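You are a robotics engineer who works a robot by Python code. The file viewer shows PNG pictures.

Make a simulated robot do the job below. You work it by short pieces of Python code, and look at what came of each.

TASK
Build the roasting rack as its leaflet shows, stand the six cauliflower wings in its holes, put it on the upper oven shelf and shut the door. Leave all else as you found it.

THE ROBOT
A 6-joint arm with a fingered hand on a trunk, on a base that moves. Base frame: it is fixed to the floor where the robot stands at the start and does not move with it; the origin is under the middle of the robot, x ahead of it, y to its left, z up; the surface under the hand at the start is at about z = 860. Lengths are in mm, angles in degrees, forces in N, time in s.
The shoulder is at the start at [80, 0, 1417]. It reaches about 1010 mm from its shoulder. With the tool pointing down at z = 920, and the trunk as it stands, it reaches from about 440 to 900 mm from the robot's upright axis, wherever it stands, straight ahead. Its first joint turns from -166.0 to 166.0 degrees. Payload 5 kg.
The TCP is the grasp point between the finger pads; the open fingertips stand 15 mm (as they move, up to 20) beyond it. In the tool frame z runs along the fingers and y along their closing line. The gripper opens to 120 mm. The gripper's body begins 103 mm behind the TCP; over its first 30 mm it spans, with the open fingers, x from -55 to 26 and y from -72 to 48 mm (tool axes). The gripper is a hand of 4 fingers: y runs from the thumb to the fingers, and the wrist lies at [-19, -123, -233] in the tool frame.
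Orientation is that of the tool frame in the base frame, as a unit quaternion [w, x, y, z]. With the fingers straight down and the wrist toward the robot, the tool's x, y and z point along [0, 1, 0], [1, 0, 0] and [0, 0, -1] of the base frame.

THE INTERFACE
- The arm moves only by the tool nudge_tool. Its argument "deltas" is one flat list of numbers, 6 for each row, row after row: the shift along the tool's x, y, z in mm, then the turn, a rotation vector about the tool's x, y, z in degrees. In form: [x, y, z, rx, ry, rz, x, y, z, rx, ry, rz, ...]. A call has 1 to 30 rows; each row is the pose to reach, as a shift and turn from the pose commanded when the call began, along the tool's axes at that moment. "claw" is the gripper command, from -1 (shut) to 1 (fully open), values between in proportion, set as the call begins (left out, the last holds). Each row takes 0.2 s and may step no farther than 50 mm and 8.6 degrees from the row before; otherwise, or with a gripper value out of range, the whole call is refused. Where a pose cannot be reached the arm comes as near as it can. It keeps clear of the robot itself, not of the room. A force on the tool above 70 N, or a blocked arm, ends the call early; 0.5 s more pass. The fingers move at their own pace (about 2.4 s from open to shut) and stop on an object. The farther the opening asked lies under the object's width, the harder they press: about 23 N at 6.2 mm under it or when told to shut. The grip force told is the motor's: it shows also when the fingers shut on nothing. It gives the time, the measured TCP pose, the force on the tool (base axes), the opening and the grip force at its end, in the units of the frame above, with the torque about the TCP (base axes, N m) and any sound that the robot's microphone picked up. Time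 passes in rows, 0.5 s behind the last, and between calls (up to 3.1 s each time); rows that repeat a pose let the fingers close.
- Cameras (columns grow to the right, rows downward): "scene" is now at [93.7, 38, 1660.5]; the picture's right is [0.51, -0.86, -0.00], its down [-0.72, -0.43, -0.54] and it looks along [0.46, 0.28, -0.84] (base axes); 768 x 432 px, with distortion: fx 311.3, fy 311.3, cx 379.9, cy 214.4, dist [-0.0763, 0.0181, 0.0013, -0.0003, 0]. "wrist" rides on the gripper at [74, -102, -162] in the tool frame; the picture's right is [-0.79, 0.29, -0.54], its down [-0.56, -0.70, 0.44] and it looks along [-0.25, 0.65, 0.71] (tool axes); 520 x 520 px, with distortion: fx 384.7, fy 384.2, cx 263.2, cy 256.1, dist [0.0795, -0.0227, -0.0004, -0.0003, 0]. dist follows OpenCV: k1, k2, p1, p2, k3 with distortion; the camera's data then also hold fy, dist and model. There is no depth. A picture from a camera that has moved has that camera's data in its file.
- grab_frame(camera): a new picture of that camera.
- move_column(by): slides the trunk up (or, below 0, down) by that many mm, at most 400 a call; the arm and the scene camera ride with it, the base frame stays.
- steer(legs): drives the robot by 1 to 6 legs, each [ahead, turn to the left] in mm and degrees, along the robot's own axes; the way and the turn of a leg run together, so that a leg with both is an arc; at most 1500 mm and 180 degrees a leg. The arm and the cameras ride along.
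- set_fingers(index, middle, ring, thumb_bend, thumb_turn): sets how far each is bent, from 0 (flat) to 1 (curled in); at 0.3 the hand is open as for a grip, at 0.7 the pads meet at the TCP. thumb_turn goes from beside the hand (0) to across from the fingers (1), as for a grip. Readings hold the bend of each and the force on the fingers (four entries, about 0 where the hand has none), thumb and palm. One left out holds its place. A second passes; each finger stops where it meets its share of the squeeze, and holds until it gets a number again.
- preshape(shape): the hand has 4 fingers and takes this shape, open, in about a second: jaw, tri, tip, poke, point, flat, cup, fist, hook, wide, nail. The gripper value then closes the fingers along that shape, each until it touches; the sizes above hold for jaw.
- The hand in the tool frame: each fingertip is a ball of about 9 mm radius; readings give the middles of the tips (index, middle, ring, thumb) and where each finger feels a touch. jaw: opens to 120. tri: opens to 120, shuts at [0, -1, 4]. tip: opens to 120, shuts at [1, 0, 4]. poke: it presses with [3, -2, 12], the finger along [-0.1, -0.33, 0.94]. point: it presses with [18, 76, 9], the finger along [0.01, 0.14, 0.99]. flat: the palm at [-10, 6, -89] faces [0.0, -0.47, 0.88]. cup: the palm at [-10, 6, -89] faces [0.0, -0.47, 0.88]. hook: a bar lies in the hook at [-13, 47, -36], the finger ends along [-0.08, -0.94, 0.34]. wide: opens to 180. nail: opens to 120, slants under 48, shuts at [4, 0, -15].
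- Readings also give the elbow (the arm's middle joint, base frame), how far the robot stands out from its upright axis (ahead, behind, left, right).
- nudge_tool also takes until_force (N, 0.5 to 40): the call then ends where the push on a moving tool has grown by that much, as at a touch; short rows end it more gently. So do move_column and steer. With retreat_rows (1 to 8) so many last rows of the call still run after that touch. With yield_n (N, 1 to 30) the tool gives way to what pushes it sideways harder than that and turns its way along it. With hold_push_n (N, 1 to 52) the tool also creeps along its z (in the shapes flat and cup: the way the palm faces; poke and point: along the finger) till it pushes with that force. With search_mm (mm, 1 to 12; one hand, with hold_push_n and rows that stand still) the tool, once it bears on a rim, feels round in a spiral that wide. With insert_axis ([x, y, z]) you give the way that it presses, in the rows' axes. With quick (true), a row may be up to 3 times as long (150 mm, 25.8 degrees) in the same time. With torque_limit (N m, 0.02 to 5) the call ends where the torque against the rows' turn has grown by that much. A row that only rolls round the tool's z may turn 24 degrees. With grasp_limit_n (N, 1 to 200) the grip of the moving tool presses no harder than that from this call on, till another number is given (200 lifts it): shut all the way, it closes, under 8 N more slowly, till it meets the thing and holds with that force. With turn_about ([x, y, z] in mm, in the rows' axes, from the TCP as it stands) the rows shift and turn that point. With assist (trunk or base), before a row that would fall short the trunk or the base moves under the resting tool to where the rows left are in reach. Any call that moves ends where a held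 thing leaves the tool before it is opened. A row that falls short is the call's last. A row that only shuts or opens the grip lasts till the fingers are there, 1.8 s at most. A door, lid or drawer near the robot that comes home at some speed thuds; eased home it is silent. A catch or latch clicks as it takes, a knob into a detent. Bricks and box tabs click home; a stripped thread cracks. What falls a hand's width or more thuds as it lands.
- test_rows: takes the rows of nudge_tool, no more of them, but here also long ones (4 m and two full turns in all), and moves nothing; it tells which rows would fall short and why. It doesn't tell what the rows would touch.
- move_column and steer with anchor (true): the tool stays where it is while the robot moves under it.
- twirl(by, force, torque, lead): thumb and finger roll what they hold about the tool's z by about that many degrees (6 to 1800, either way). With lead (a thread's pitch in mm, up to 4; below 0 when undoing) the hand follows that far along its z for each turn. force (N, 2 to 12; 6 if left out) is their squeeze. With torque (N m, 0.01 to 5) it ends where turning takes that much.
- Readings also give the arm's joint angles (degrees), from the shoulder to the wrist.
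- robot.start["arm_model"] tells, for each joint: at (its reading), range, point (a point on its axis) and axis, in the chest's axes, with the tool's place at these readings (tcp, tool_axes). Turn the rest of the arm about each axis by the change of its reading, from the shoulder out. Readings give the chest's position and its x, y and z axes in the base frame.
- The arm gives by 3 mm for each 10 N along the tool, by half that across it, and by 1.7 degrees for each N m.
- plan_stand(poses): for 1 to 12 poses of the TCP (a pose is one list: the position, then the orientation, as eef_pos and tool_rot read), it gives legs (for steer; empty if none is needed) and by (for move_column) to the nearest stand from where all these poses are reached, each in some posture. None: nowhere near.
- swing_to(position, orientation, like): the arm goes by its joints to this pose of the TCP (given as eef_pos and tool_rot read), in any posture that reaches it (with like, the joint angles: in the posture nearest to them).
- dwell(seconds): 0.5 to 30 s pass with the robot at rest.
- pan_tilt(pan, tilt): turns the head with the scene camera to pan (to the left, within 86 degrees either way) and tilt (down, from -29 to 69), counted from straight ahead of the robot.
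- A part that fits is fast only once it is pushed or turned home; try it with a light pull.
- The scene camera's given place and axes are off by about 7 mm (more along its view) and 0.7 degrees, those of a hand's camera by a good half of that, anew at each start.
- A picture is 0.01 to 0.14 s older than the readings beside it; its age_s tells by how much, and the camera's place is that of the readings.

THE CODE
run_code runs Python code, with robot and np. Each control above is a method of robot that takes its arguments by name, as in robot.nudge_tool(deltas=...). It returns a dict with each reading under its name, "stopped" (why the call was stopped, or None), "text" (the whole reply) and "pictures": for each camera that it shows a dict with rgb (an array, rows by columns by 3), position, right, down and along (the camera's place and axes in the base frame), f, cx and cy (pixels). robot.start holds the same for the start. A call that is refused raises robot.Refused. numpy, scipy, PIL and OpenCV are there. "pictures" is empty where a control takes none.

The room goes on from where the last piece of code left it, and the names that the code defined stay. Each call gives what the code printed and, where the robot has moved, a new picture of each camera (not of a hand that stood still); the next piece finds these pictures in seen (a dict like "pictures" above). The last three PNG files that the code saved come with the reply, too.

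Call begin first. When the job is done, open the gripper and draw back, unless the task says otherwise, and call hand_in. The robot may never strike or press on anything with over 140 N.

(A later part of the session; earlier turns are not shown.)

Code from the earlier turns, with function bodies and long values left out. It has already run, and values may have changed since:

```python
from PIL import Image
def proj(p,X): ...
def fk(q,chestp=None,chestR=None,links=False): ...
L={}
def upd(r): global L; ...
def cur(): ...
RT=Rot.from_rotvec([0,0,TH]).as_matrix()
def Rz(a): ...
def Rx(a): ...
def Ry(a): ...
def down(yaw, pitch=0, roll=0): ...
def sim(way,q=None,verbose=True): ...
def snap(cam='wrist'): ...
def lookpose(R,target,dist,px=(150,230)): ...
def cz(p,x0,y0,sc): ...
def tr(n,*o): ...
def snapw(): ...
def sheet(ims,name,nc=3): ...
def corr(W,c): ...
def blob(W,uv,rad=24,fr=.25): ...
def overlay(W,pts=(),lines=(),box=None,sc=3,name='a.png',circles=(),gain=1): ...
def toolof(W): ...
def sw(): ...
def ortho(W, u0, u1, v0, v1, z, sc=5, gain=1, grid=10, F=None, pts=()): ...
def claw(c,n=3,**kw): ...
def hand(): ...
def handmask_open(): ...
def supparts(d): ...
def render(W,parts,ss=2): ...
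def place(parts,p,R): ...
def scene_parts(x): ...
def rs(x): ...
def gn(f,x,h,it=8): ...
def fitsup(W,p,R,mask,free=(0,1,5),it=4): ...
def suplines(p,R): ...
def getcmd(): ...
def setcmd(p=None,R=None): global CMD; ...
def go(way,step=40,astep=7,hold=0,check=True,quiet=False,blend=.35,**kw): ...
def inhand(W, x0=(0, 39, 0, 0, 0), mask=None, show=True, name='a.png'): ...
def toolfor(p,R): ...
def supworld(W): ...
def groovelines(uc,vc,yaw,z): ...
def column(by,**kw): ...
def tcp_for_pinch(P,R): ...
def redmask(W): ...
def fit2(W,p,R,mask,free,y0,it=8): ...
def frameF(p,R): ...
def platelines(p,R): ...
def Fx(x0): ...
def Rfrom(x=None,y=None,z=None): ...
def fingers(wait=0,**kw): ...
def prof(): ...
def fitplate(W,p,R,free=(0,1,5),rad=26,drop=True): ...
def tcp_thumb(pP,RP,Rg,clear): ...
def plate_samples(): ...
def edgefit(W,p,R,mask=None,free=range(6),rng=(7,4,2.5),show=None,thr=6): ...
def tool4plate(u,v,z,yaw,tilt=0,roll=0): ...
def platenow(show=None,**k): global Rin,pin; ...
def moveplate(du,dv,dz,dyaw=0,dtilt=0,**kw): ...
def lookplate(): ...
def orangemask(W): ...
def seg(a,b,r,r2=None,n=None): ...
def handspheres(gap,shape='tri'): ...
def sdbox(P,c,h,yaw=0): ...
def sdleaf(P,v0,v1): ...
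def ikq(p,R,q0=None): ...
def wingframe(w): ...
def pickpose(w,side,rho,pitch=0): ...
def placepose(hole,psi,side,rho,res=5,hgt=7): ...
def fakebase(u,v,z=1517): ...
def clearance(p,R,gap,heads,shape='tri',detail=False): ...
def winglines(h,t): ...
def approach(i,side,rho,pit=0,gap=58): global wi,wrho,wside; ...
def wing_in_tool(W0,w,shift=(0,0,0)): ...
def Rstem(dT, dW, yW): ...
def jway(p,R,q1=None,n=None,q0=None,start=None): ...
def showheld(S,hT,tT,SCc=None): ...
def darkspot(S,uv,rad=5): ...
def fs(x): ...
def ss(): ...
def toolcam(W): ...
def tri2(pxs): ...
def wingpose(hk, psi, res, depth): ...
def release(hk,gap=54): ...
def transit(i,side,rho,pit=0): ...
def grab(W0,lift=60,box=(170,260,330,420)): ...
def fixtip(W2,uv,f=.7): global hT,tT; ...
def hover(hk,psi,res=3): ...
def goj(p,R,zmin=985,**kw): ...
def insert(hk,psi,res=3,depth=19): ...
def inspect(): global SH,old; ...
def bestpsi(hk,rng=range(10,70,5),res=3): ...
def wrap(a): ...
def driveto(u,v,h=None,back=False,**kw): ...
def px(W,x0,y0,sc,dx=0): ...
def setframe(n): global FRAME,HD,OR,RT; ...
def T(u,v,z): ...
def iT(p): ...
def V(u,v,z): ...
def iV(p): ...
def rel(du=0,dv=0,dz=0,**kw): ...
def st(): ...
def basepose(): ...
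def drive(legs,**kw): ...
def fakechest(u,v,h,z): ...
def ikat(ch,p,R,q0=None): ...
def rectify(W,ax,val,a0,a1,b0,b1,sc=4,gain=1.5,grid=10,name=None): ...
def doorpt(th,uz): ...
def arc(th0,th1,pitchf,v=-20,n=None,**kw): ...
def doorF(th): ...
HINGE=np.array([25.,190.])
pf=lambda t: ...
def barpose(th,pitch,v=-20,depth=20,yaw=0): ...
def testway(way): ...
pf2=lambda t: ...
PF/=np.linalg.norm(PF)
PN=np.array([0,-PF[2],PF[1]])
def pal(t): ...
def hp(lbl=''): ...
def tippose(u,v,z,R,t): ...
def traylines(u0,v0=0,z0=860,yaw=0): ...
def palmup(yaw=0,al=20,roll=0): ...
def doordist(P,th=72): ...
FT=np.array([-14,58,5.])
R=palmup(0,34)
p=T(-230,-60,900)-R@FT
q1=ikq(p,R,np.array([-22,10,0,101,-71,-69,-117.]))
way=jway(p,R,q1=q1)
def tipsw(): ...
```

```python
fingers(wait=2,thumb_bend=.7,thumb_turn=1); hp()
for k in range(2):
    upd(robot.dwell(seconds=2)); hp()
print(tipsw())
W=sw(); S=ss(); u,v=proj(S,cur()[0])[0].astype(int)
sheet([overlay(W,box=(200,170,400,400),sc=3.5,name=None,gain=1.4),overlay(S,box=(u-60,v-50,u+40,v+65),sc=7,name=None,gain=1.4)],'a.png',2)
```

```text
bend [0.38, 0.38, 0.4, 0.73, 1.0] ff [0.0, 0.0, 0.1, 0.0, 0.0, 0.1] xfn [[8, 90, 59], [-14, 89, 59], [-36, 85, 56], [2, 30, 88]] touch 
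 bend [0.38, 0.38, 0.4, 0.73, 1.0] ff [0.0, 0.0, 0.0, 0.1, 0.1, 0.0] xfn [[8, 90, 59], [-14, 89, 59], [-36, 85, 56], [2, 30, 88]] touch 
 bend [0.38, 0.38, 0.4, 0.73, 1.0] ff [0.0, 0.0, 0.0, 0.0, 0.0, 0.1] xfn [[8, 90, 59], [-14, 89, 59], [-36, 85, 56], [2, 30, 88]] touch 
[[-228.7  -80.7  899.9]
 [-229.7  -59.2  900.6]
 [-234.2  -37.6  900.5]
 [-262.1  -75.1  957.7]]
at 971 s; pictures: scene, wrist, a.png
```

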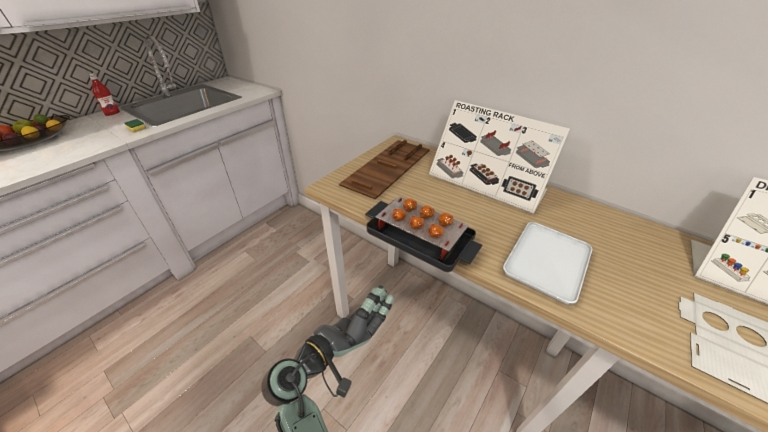

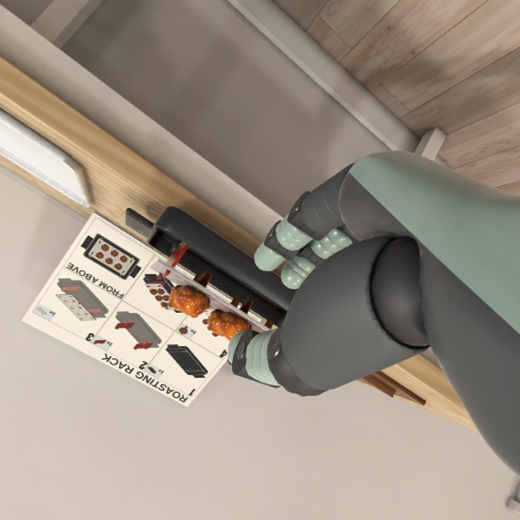

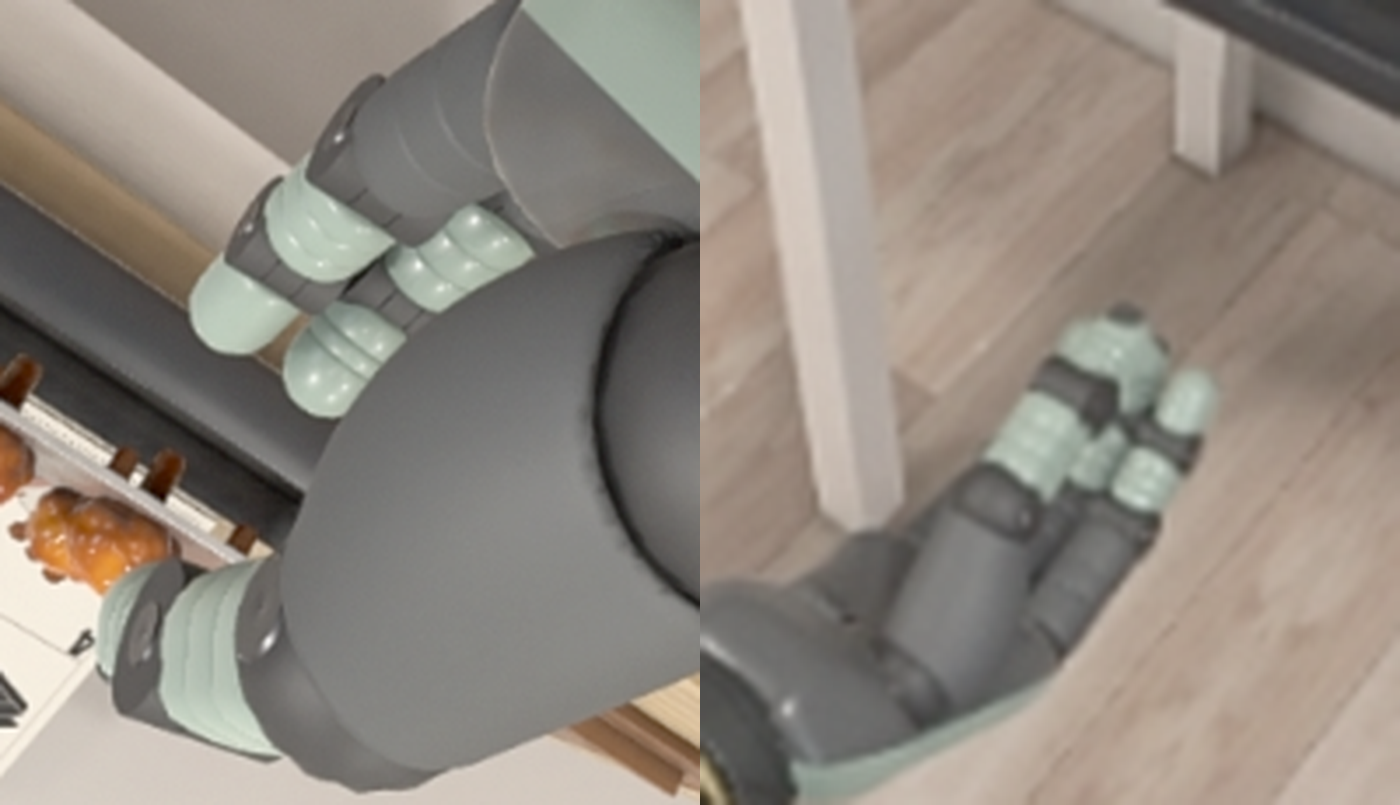

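```python
FT=np.mean(L['fingertips'][:3],0); print(FT)
def tp(u,v,z,al,yaw=0,roll=0): 
    R=palmup(yaw,al,roll);return T(u,v,z)-R@FT,R
def meanF(s=1):
    upd(robot.dwell(seconds=s));return iV(L.get('mean force',L['ft_force'])),iV(L['wrist_torque'])
go([tp(-120,0,846,34),tp(-75,0,846,34)],step=20,hold=1); F0,T0=meanF(2); print(F0,T0,tipsw())
go([tp(-16,0,846,34)],step=5,until_force=2.5,hold=1); print(tipsw()); hp()
W=sw(); overlay(W,lines=traylines(-50)+[[T(0,-140,860),T(0,140,860)]],box=(0,60,400,460),sc=2.8,gain=1.7);
```

```text
[-14.   56.3   3.7]
t 973.2 uvz [-103.4  -14.3  895.2] y [0.47, -0.0, -0.883] z [0.883, -0.002, 0.47] F [ 0.4 -0.  -0.3] T [-0.01, -0.01, 0.01] gap 51.1 grip 0.0 q [-16.0, 13.0, 0.0, 88.0, -72.0, -56.0, -109.0] stop None 
[0.  0.1 0. ] [-0.  0.  0.] [[ -71.5  -21.7  846.8]
 [ -72.4   -0.2  847.3]
 [ -76.8   21.5  847. ]
 [-105.1  -15.6  904.4]]
t 978.1 uvz [-46.8 -13.  894. ] y [0.472, 0.0, -0.882] z [0.882, -0.0, 0.472] F [ 0.5  0.  -0.2] T [-0.02, -0.02, -0.01] gap 51.1 grip 0.1 q [-10.0, 18.0, 0.0, 80.0, -71.0, -51.0, -108.0] stop None 
[[-14.8 -20.5 845.9]
 [-15.8   1.  846.4]
 [-20.3  22.6 846.1]
 [-48.6 -14.5 903.4]]
 bend [0.38, 0.38, 0.4, 0.73, 1.0] ff [0.1, 0.0, 0.0, 0.2, 0.0, 0.1] xfn [[8, 90, 59], [-14, 89, 59], [-36, 85, 56], [2, 30, 88]] touch
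at 978 s; pictures: scene, wrist, a.png
```

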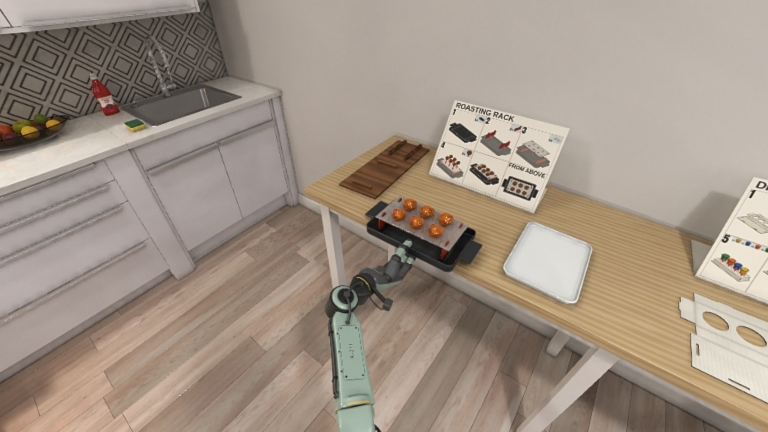

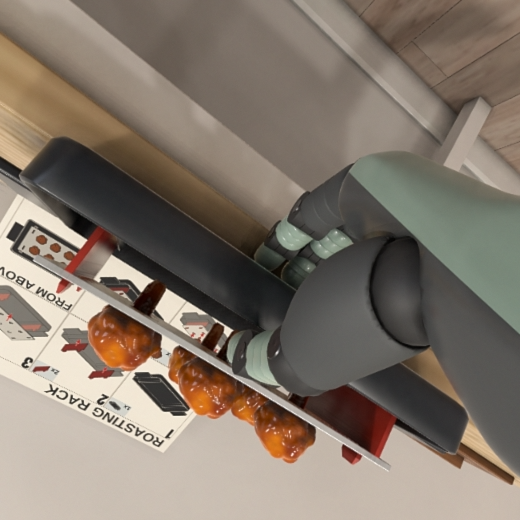

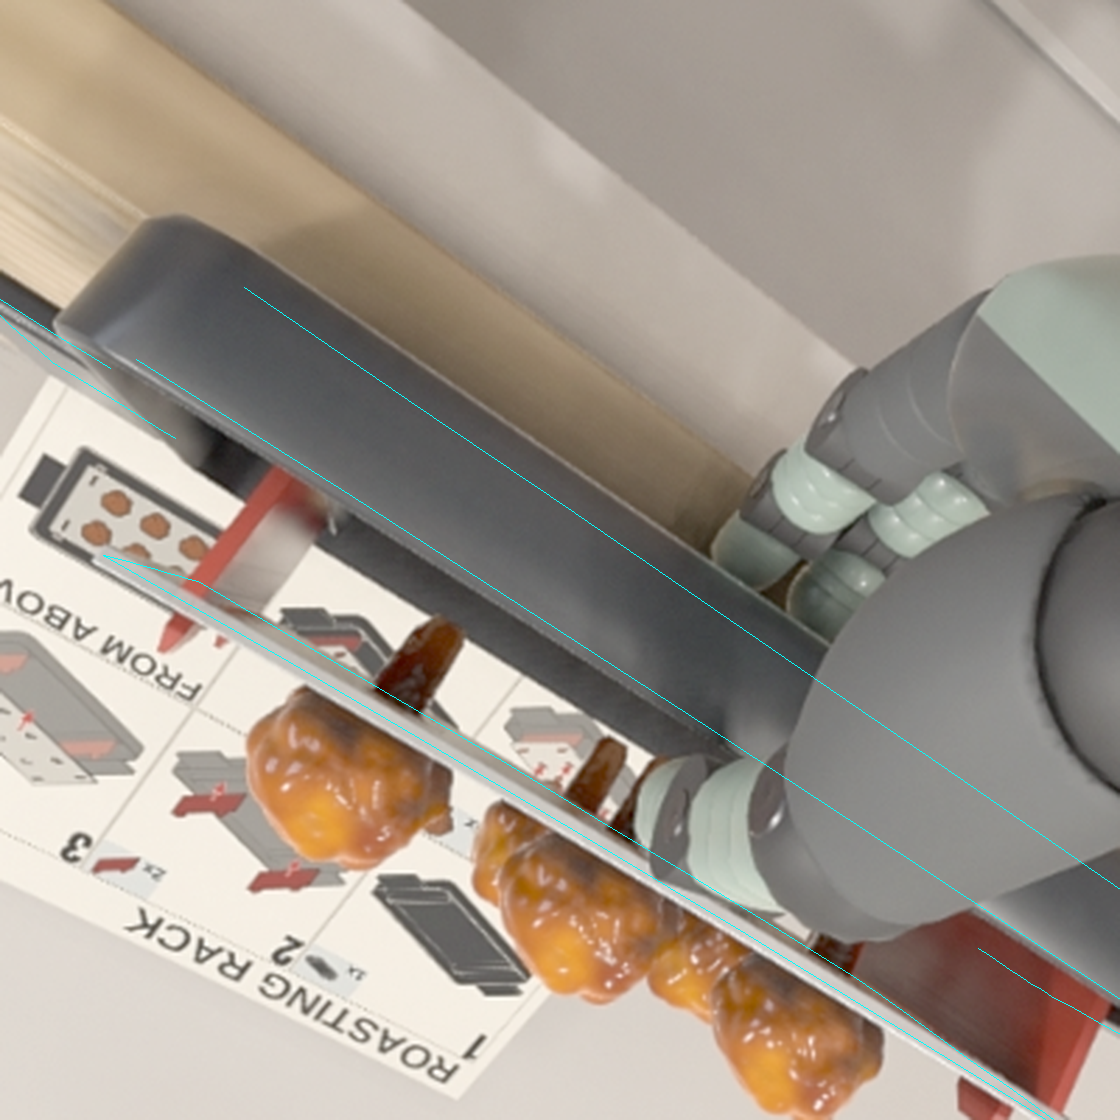

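```python
for z in (849,851,853,855,857,859,861,863):
    go([tp(-16,0,z,34)],step=3,quiet=True,blend=0); F,Tq=meanF(1)
    print(z,'F',np.round(F,2).tolist(),'T',np.round(Tq,2).tolist(),'tcp',iT(cur()[0]),'ff',L['finger forces'][:5],'tips z',tipsw()[:,2],L['bend'])
    if abs(F[2])>14: break
W=sw(); overlay(W,lines=traylines(-50)+[[T(0,-140,860),T(0,140,860)]],box=(0,60,400,460),sc=2.8,gain=1.7);
```

```text
849 F [-0.11, -0.09, 0.21] T [0.02, -0.0, 0.03] tcp [-47.1 -12.8 895.9] ff [0.0, 0.0, 0.0, 0.0, 0.0] tips z [847.7 848.3 847.9 905.3] [0.38, 0.38, 0.4, 0.73, 1.0]
851 F [-0.05, 0.13, -0.07] T [0.02, -0.01, 0.02] tcp [-45.2 -12.8 898.7] ff [0.0, 0.1, 0.0, 0.0, 0.0] tips z [850.5 851.1 850.7 908.1] [0.38, 0.38, 0.4, 0.73, 1.0]
853 F [-0.08, 0.1, -1.36] T [0.01, 0.06, 0.02] tcp [-45.7 -15.  900.4] ff [0.1, 1.0, 0.5, 0.0, 0.1] tips z [852.  852.8 852.2 909.8] [0.38, 0.38, 0.4, 0.73, 1.0]
855 F [0.01, 0.1, -4.6] T [-0.1, 0.2, 0.0] tcp [-46.5 -14.  900.5] ff [1.9, 2.4, 1.1, 0.0, 0.1] tips z [852.6 852.7 851.6 909.9] [0.38, 0.38, 0.4, 0.73, 1.0]
857 F [-0.29, -0.11, -8.54] T [-0.05, 0.33, -0.05] tcp [-44.8 -15.  901.8] ff [5.0, 1.9, 2.0, 0.0, 0.0] tips z [853.8 852.6 852.9 911.2] [0.37, 0.37, 0.4, 0.73, 1.0]
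859 F [0.25, 0.56, -10.84] T [-0.15, 0.32, 0.05] tcp [-46.1 -14.5 902.1] ff [3.4, 3.6, 3.6, 0.1, 0.0] tips z [854.3 852.6 853.9 911.5] [0.38, 0.38, 0.4, 0.73, 1.0]
861 F [-0.7, 0.59, -10.36] T [-0.09, 0.33, 0.02] tcp [-45.9 -13.9 903.9] ff [3.7, 7.6, 0.6, 0.0, 0.0] tips z [855.5 855.3 854.8 913.3] [0.38, 0.38, 0.4, 0.73, 1.0]
863 F [-0.29, 0.24, -10.22] T [-0.11, 0.27, 0.09] tcp [-46.  -13.8 906.7] ff [2.4, 3.7, 4.2, 0.0, 0.0] tips z [855.7 855.6 856.9 916.1] [0.37, 0.37, 0.38, 0.73, 1.0]
at 992 s; pictures: scene, wrist, a.png
```

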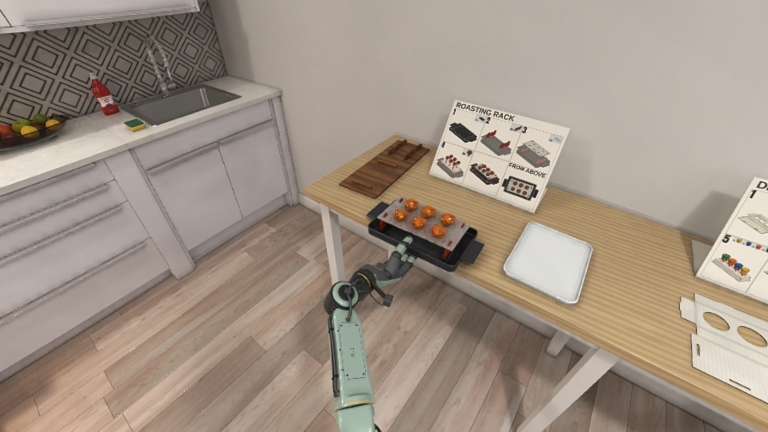

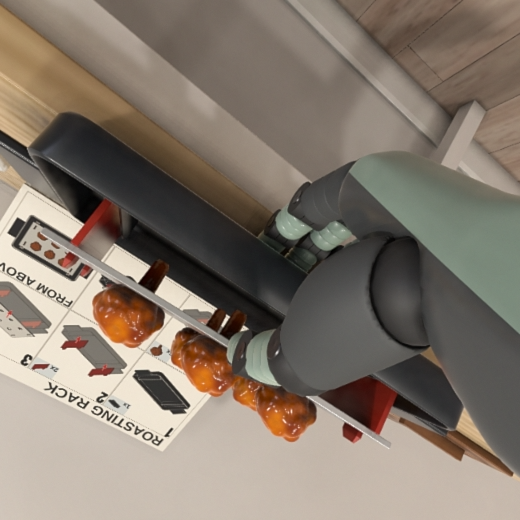

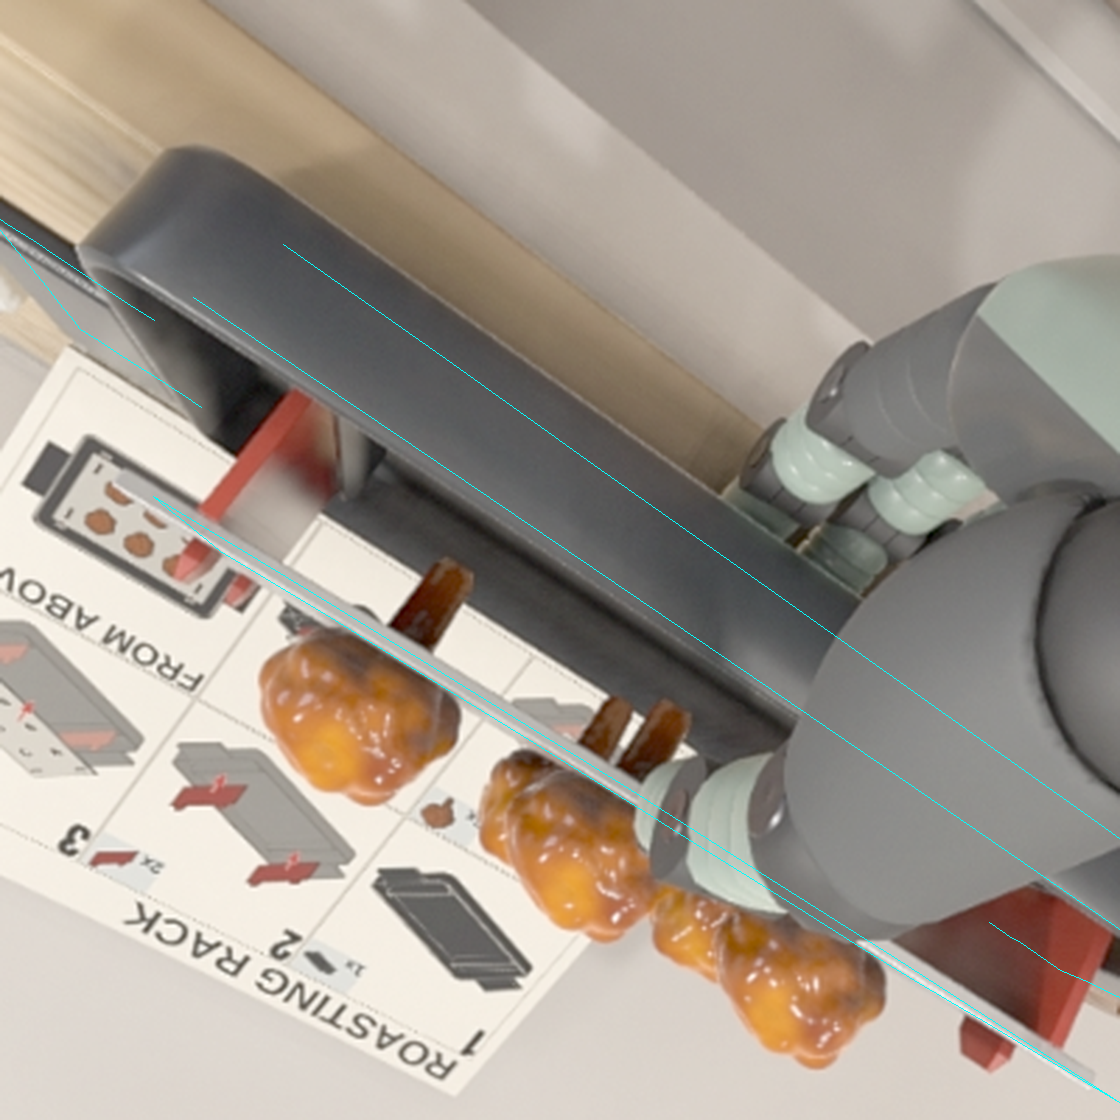

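```python
go([tp(-16,0,861,34)],step=2,quiet=True,blend=0)
for u in (-22,-31,-40):
    go([tp(u,0,861,34)],step=2,quiet=True,blend=0,hold=1); F,Tq=meanF(.6)
    print(u,'F',np.round(F,2).tolist(),'T',np.round(Tq,2).tolist(),'tcp',iT(cur()[0]),'ff',L['finger forces'][:5],L['stopped'])
for z in (857,854,851,847):
    go([tp(-40,0,z,34)],step=1.5,quiet=True,blend=0); F,Tq=meanF(.6)
    print(z,'F',np.round(F,2).tolist(),'tcp',iT(cur()[0]),'ff',L['finger forces'][:5],L['stopped'])
W=sw(); overlay(W,lines=traylines(-74)+[[T(0,-140,860),T(0,140,860)]],box=(0,60,400,460),sc=2.8,gain=1.7);
```

```text
-22 F [0.47, -1.46, -10.15] T [-0.22, 0.19, -0.07] tcp [-50.2 -15.4 905.1] ff [3.1, 3.5, 3.3, 0.0, 0.1] None
-31 F [0.55, -0.88, -9.49] T [-0.12, 0.25, 0.01] tcp [-59.2 -14.1 905.1] ff [3.5, 2.4, 3.8, 0.0, 0.1] None
-40 F [-0.57, 0.88, -9.09] T [-0.2, 0.29, -0.04] tcp [-70.6 -13.  905.4] ff [2.8, 2.1, 2.6, 0.0, 0.0] None
857 F [-0.72, -1.06, -6.0] tcp [-69.8 -14.4 900.5] ff [2.6, 3.6, 2.4, 0.0, 0.1] None
854 F [0.04, 0.54, -3.72] tcp [-70.  -13.5 900.8] ff [0.0, 1.1, 0.2, 0.1, 0.1] None
851 F [0.07, -0.03, 0.2] tcp [-68.8 -14.7 899.1] ff [0.1, 0.0, 0.0, 0.0, 0.1] None
847 F [-0.06, -0.01, 0.04] tcp [-70.2 -15.5 894.5] ff [0.1, 0.1, 0.0, 0.0, 0.0] None
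at 1007 s; pictures: scene, wrist, a.png
```

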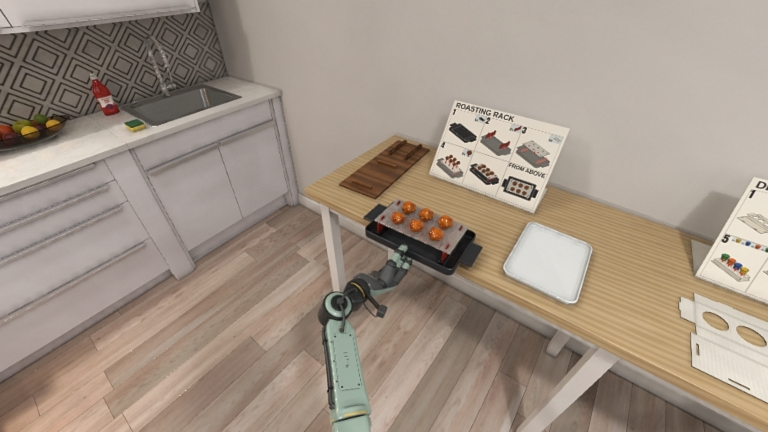

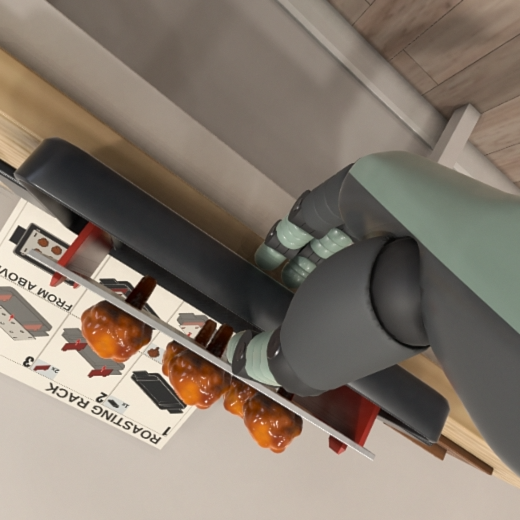

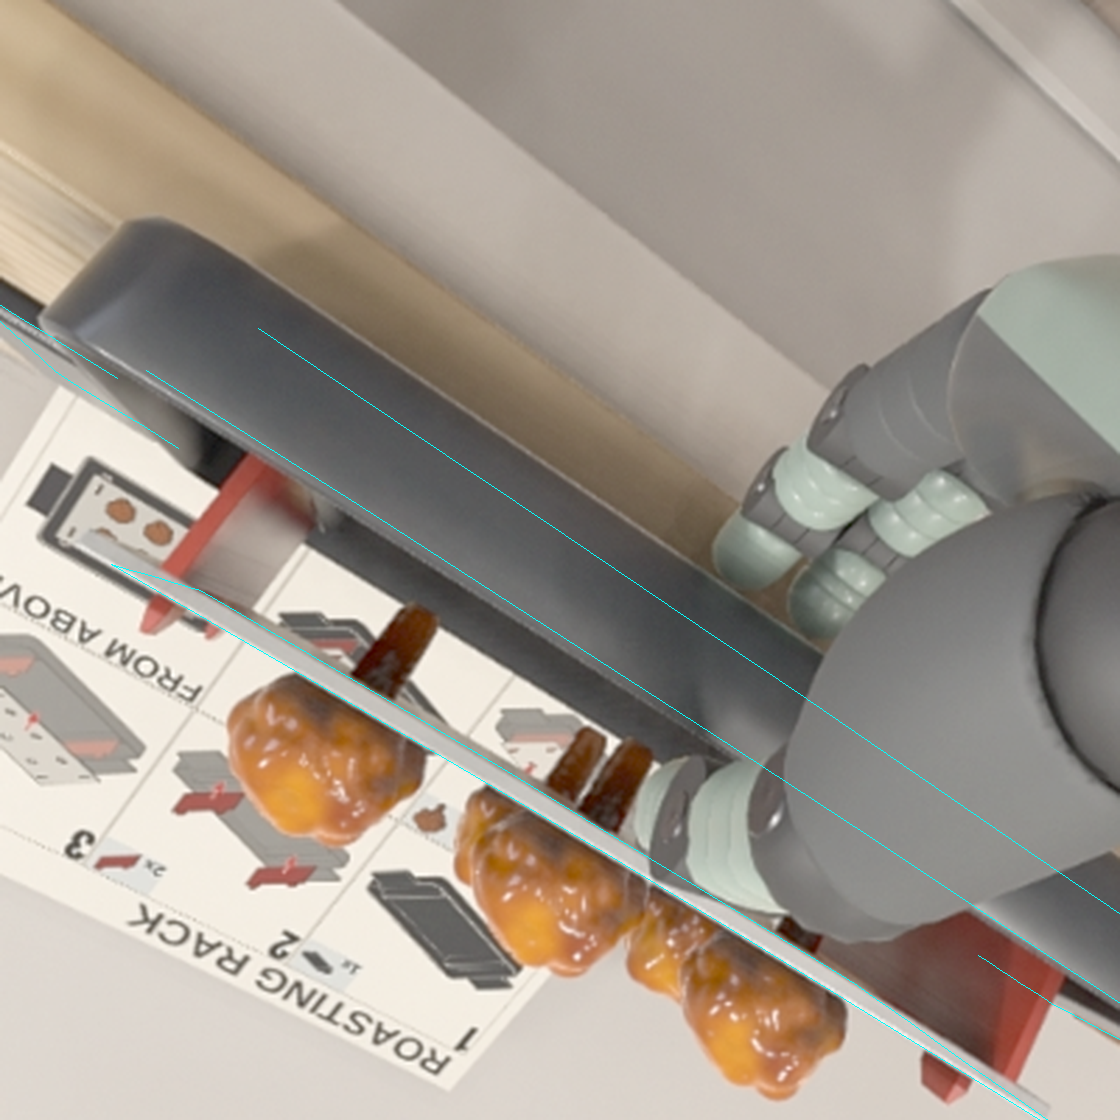

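```python
go([tp(-110,0,846,34)],step=8,until_force=3,quiet=True)
go([tp(-150,30,960,50)],hold=1)
W=sw(); S=ss(); print(iT(W['position']))
a=rectify(W,'z',918.4,200,-200,-90,130,sc=3.5,grid=20,gain=1.5)
b=rectify(W,'z',888.5,200,-200,-90,130,sc=3.5,grid=20,gain=2)
Image.fromarray(np.vstack([a,b])).save('a.png')
```

```text
t 1011.1 uvz [-163.9   14.7 1014.8] y [0.204, 0.001, -0.979] z [0.979, 0.004, 0.204] F [ 0.6 -0.3 -0.2] T [-0.02, -0.02, -0.01] gap 51.6 grip 0.0 q [-23.0, 21.0, 0.0, 110.0, -52.0, -87.0, -139.0] stop None 
[-351.3  -56.5 1082.6]
at 1011 s; pictures: scene, wrist, a.png
```

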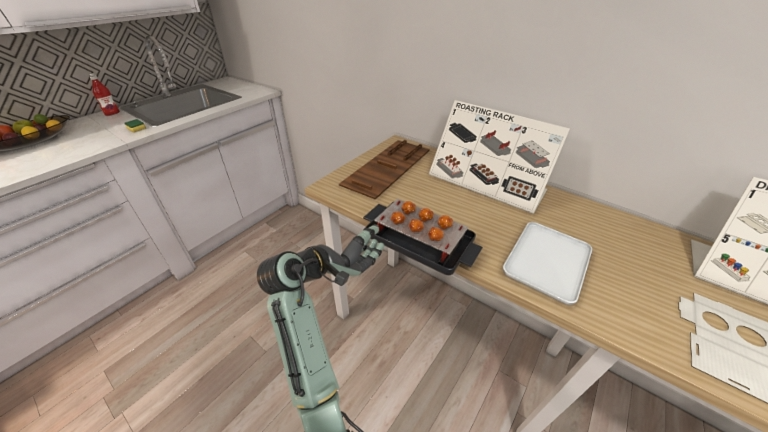

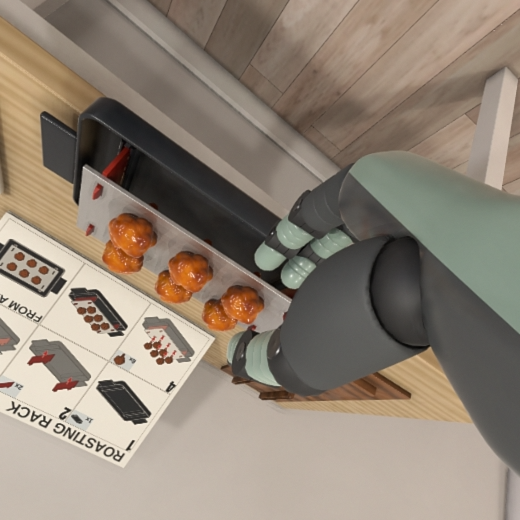

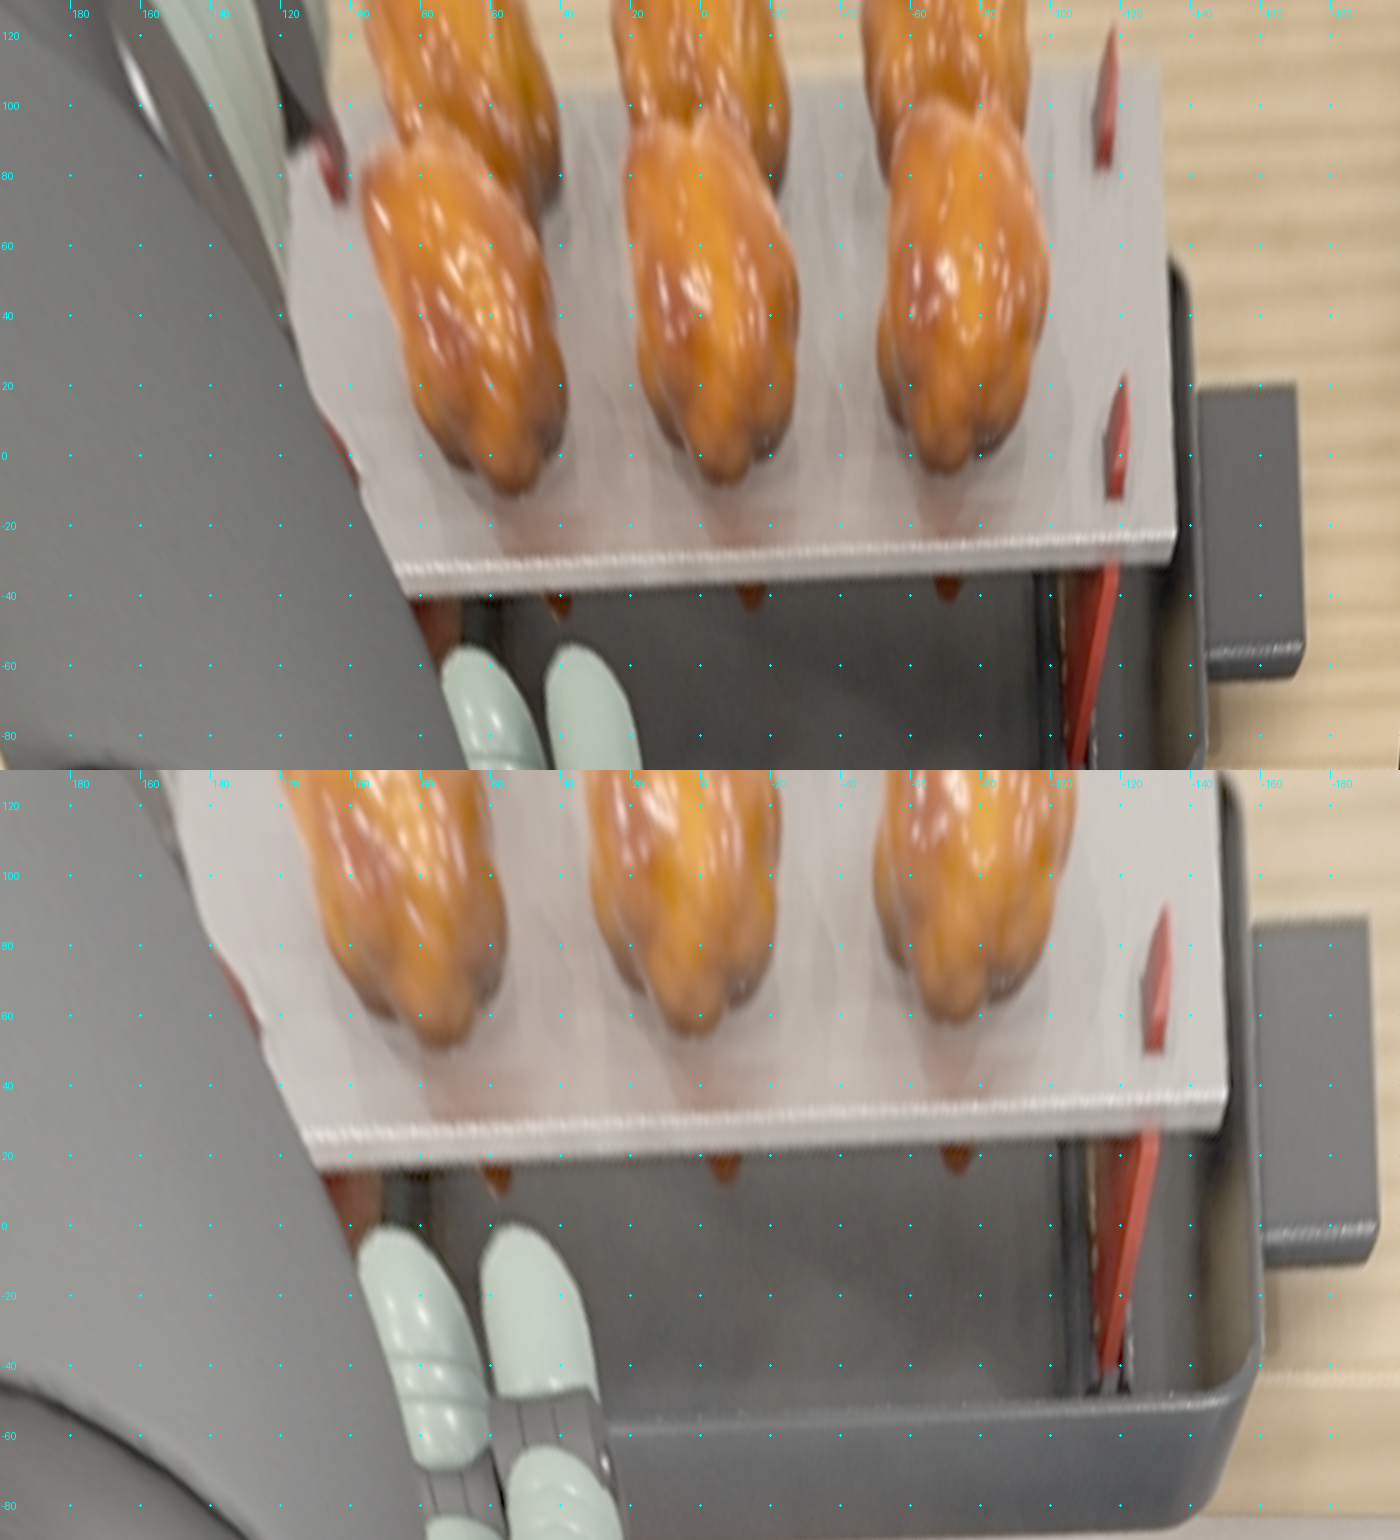

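```python
Wsh=W
way=[tp(-90,40,1030,72)]
print(sim(way)[0],testway(way)[:150])
go(way,hold=1)
W=sw(); print(iT(W['position']))
a=rectify(W,'z',918.4,200,-200,-90,130,sc=3.5,grid=20,gain=1.5)
b=rectify(W,'z',888.5,200,-200,-90,130,sc=3.5,grid=20,gain=2)
Image.fromarray(np.vstack([a,b])).save('a.png')
```

```text
sim err 0.0 qend [ -11.7   44.8    0.    98.9  -33.  -109.1 -151.7] min elbow/wrist z [ 911.9 1129.2] n 4
4.04124732577189e-13 every row is in reach
fingertips at the last pose, as now bent (base frame): [[208.0, 362.0, 1028.0], [205.0, 384.0, 1029.0], [199.0, 405.0, 1031.0], 
t 1012.5 uvz [ -85.6   26.2 1085.6] y [-0.175, -0.002, -0.985] z [0.985, -0.0, -0.175] F [ 0.1 -0.2  0.1] T [0.0, 0.02, 0.0] gap 51.6 grip 0.0 q [-12.0, 45.0, 0.0, 99.0, -33.0, -109.0, -152.0] stop None 
[-233.5  -44.5 1219.8]
at 1012 s; pictures: scene, wrist, a.png
```

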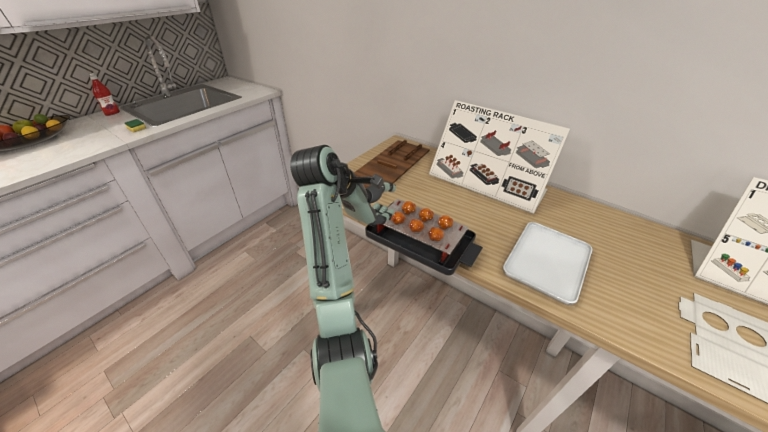

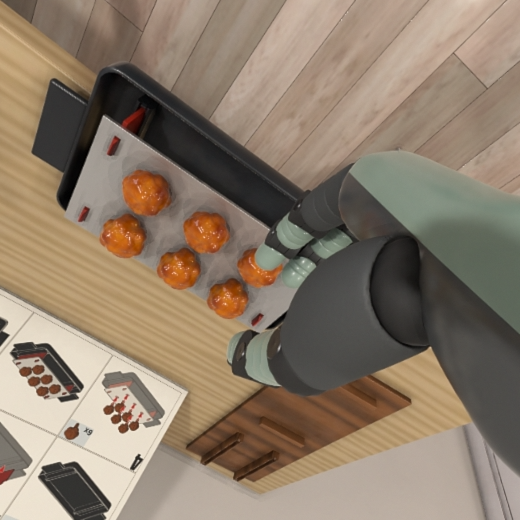

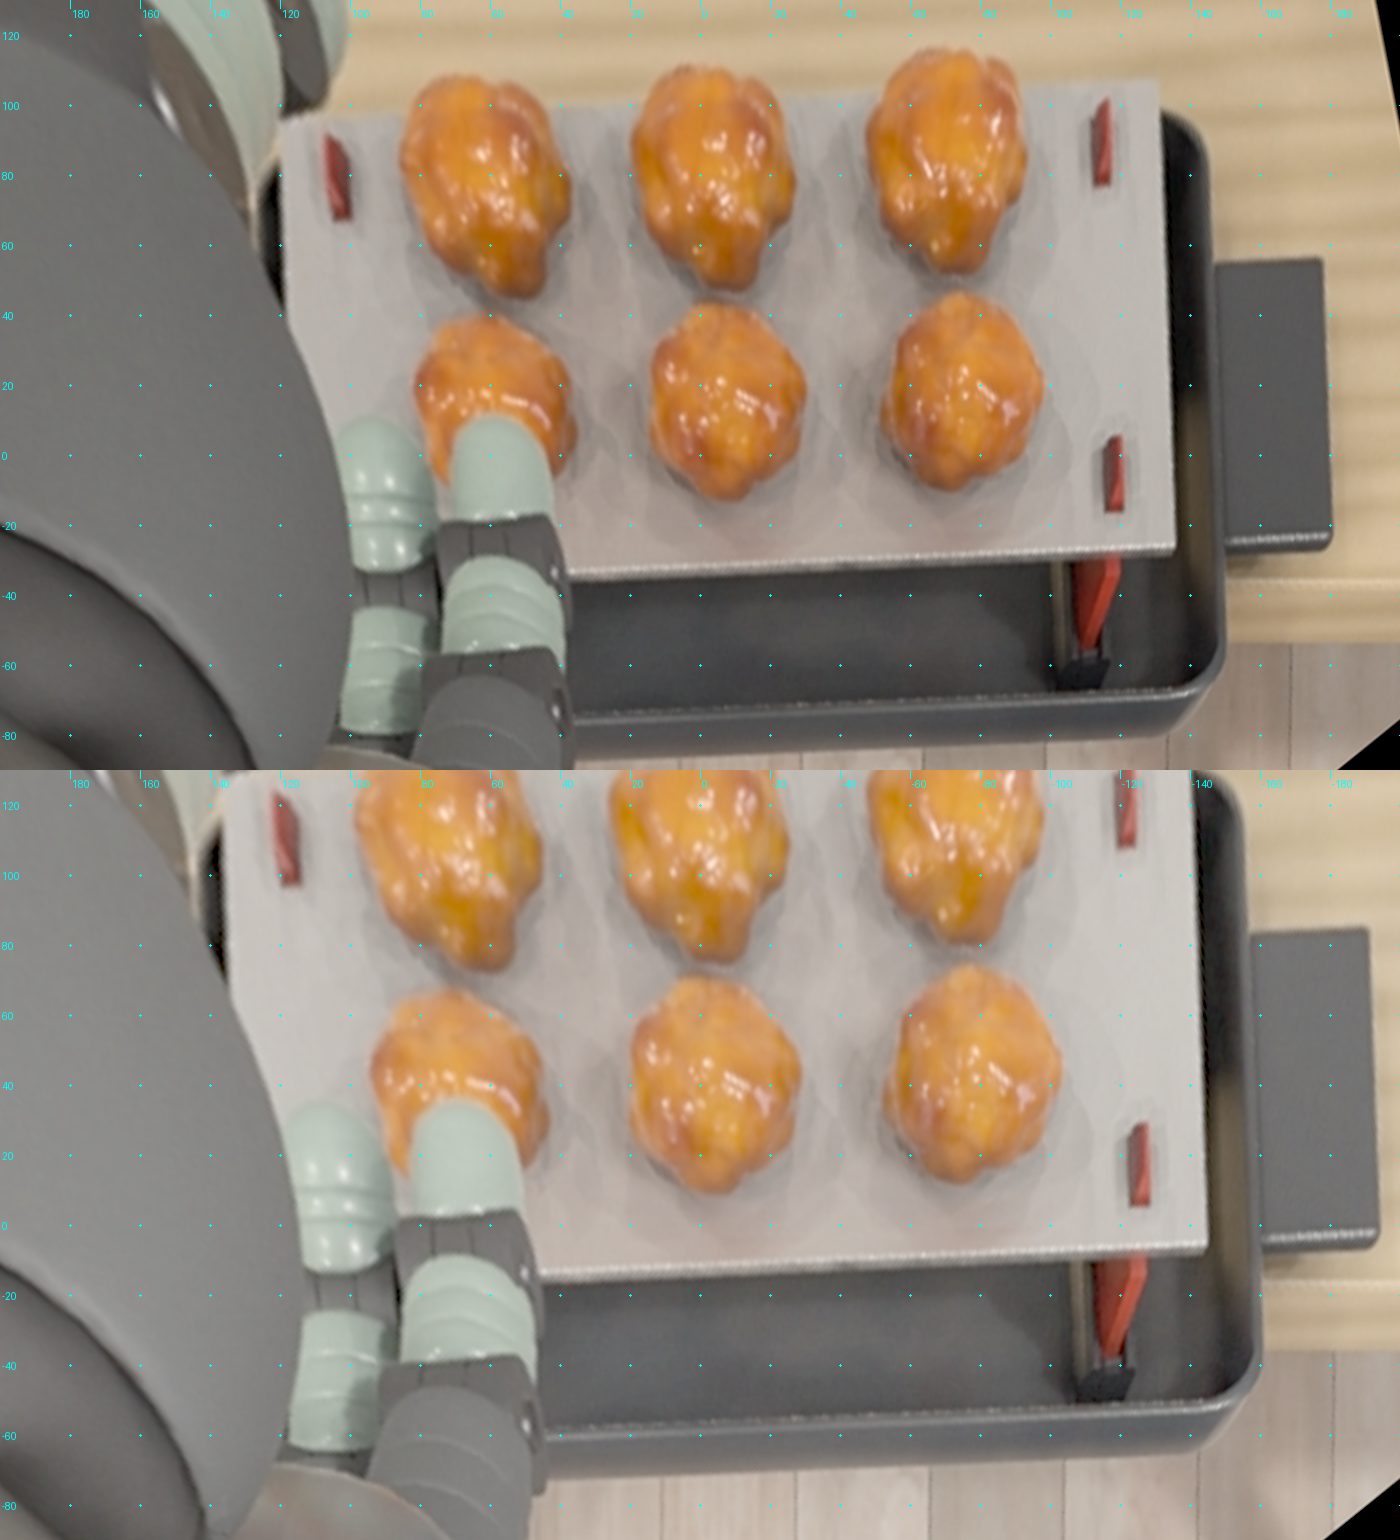

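```python
go([tp(-150,0,960,50),tp(-150,-8,846,34),tp(-90,-8,846,34)],quiet=True)
go([tp(-22,-8,846,34)],step=5,until_force=2.5,hold=1)
def watch(n=8,lbl=''):
    ff=[];tt=[];FF=[]
    for k in range(n):
        upd(robot.dwell(seconds=.5));ff.append(L['finger forces'][:5]);tt.append(L['fingertips']);FF.append(iV(L.get('mean force',L['ft_force'])))
    ff=np.array(ff);tt=np.array(tt)
    print(lbl,'F',np.round(np.mean(FF,0),1),'ff mean',np.round(ff.mean(0),1),'sd',np.round(ff.std(0),1),'tip sd',np.round(tt.std(0),1).tolist(),'bend',L['bend']);return ff,tt
for z in (853,855,857):
    go([tp(-22,-8,z,34)],step=2,quiet=True,blend=0); ff,tt=watch(8,z)
print(ff[:,:3].T, tt[:,0].T, L.get('touch'))
go([tp(-22,-8,847,34)],step=2,quiet=True,blend=0)
```

```text
t 1018.2 uvz [-50.8 -21.5 892.9] y [0.466, 0.003, -0.885] z [0.885, -0.002, 0.466] F [-0.5 -0.5 -0.1] T [0.02, -0.03, -0.03] gap 51.6 grip 0.1 q [-10.0, 17.0, 0.0, 82.0, -70.0, -51.0, -109.0] stop None 
853 F [-0.1 -0.2 -2.1] ff mean [0.6 0.9 0.5 0.  0. ] sd [0.4 0.4 0.4 0.  0. ] tip sd [[0.6, 0.8, 0.4], [0.8, 0.4, 0.7], [0.6, 0.6, 0.4], [0.0, 0.0, 0.0]] bend [0.38, 0.39, 0.4, 0.73, 1.0]
855 F [ 0.   0.  -4.9] ff mean [1.6 1.6 1.4 0.  0. ] sd [1.1 0.9 0.6 0.  0. ] tip sd [[2.1, 1.6, 0.8], [1.9, 1.0, 1.5], [1.8, 0.9, 0.6], [0.0, 0.0, 0.0]] bend [0.35, 0.36, 0.39, 0.73, 1.0]
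857 F [-0.   0.4 -8.6] ff mean [3.  3.6 2.1 0.  0. ] sd [0.5 0.8 0.9 0.  0. ] tip sd [[2.7, 1.2, 0.6], [2.3, 0.9, 0.8], [2.8, 1.1, 1.3], [0.0, 0.0, 0.0]] bend [0.37, 0.37, 0.39, 0.73, 1.0]
[[2.7 4.1 2.1 3.  3.1 3.1 2.9 2.9]
 [2.8 4.1 3.4 3.8 3.2 3.  5.3 3.2]
 [1.  3.  2.  3.7 0.8 2.2 1.9 2.3]] [[ 8.6  6.5 12.6  4.2 10.7  6.9  6.2 10.7]
 [58.  55.7 59.3 57.  58.5 57.8 56.9 59.2]
 [ 5.   4.3  4.8  3.4  5.5  3.8  4.5  3.9]] [[11.2, 51.9, 8.5], [-9.9, 51.5, 6.6], [-33.6, 50.3, 2.9], None]
at 1035 s; pictures: scene, wrist
```

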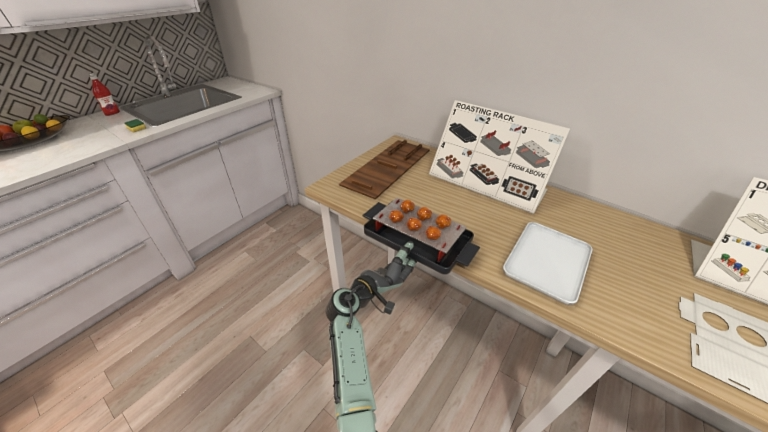

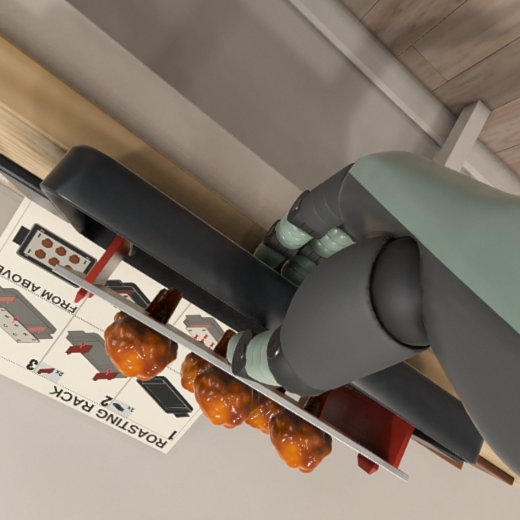

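```python
def lookdown(show=True):
    go([tp(-150,30,960,50),tp(-90,60,1030,72)],hold=1,quiet=True)
    W=sw()
    if show: rectify(W,'z',918.4,200,-200,-100,140,sc=3.5,grid=20,gain=1.5,name='a.png')
    return W
go([tp(-110,-8,846,34)],step=8,until_force=3,quiet=True)
W=lookdown()
```

```text
at 1041 s; pictures: scene, wrist, a.png
```

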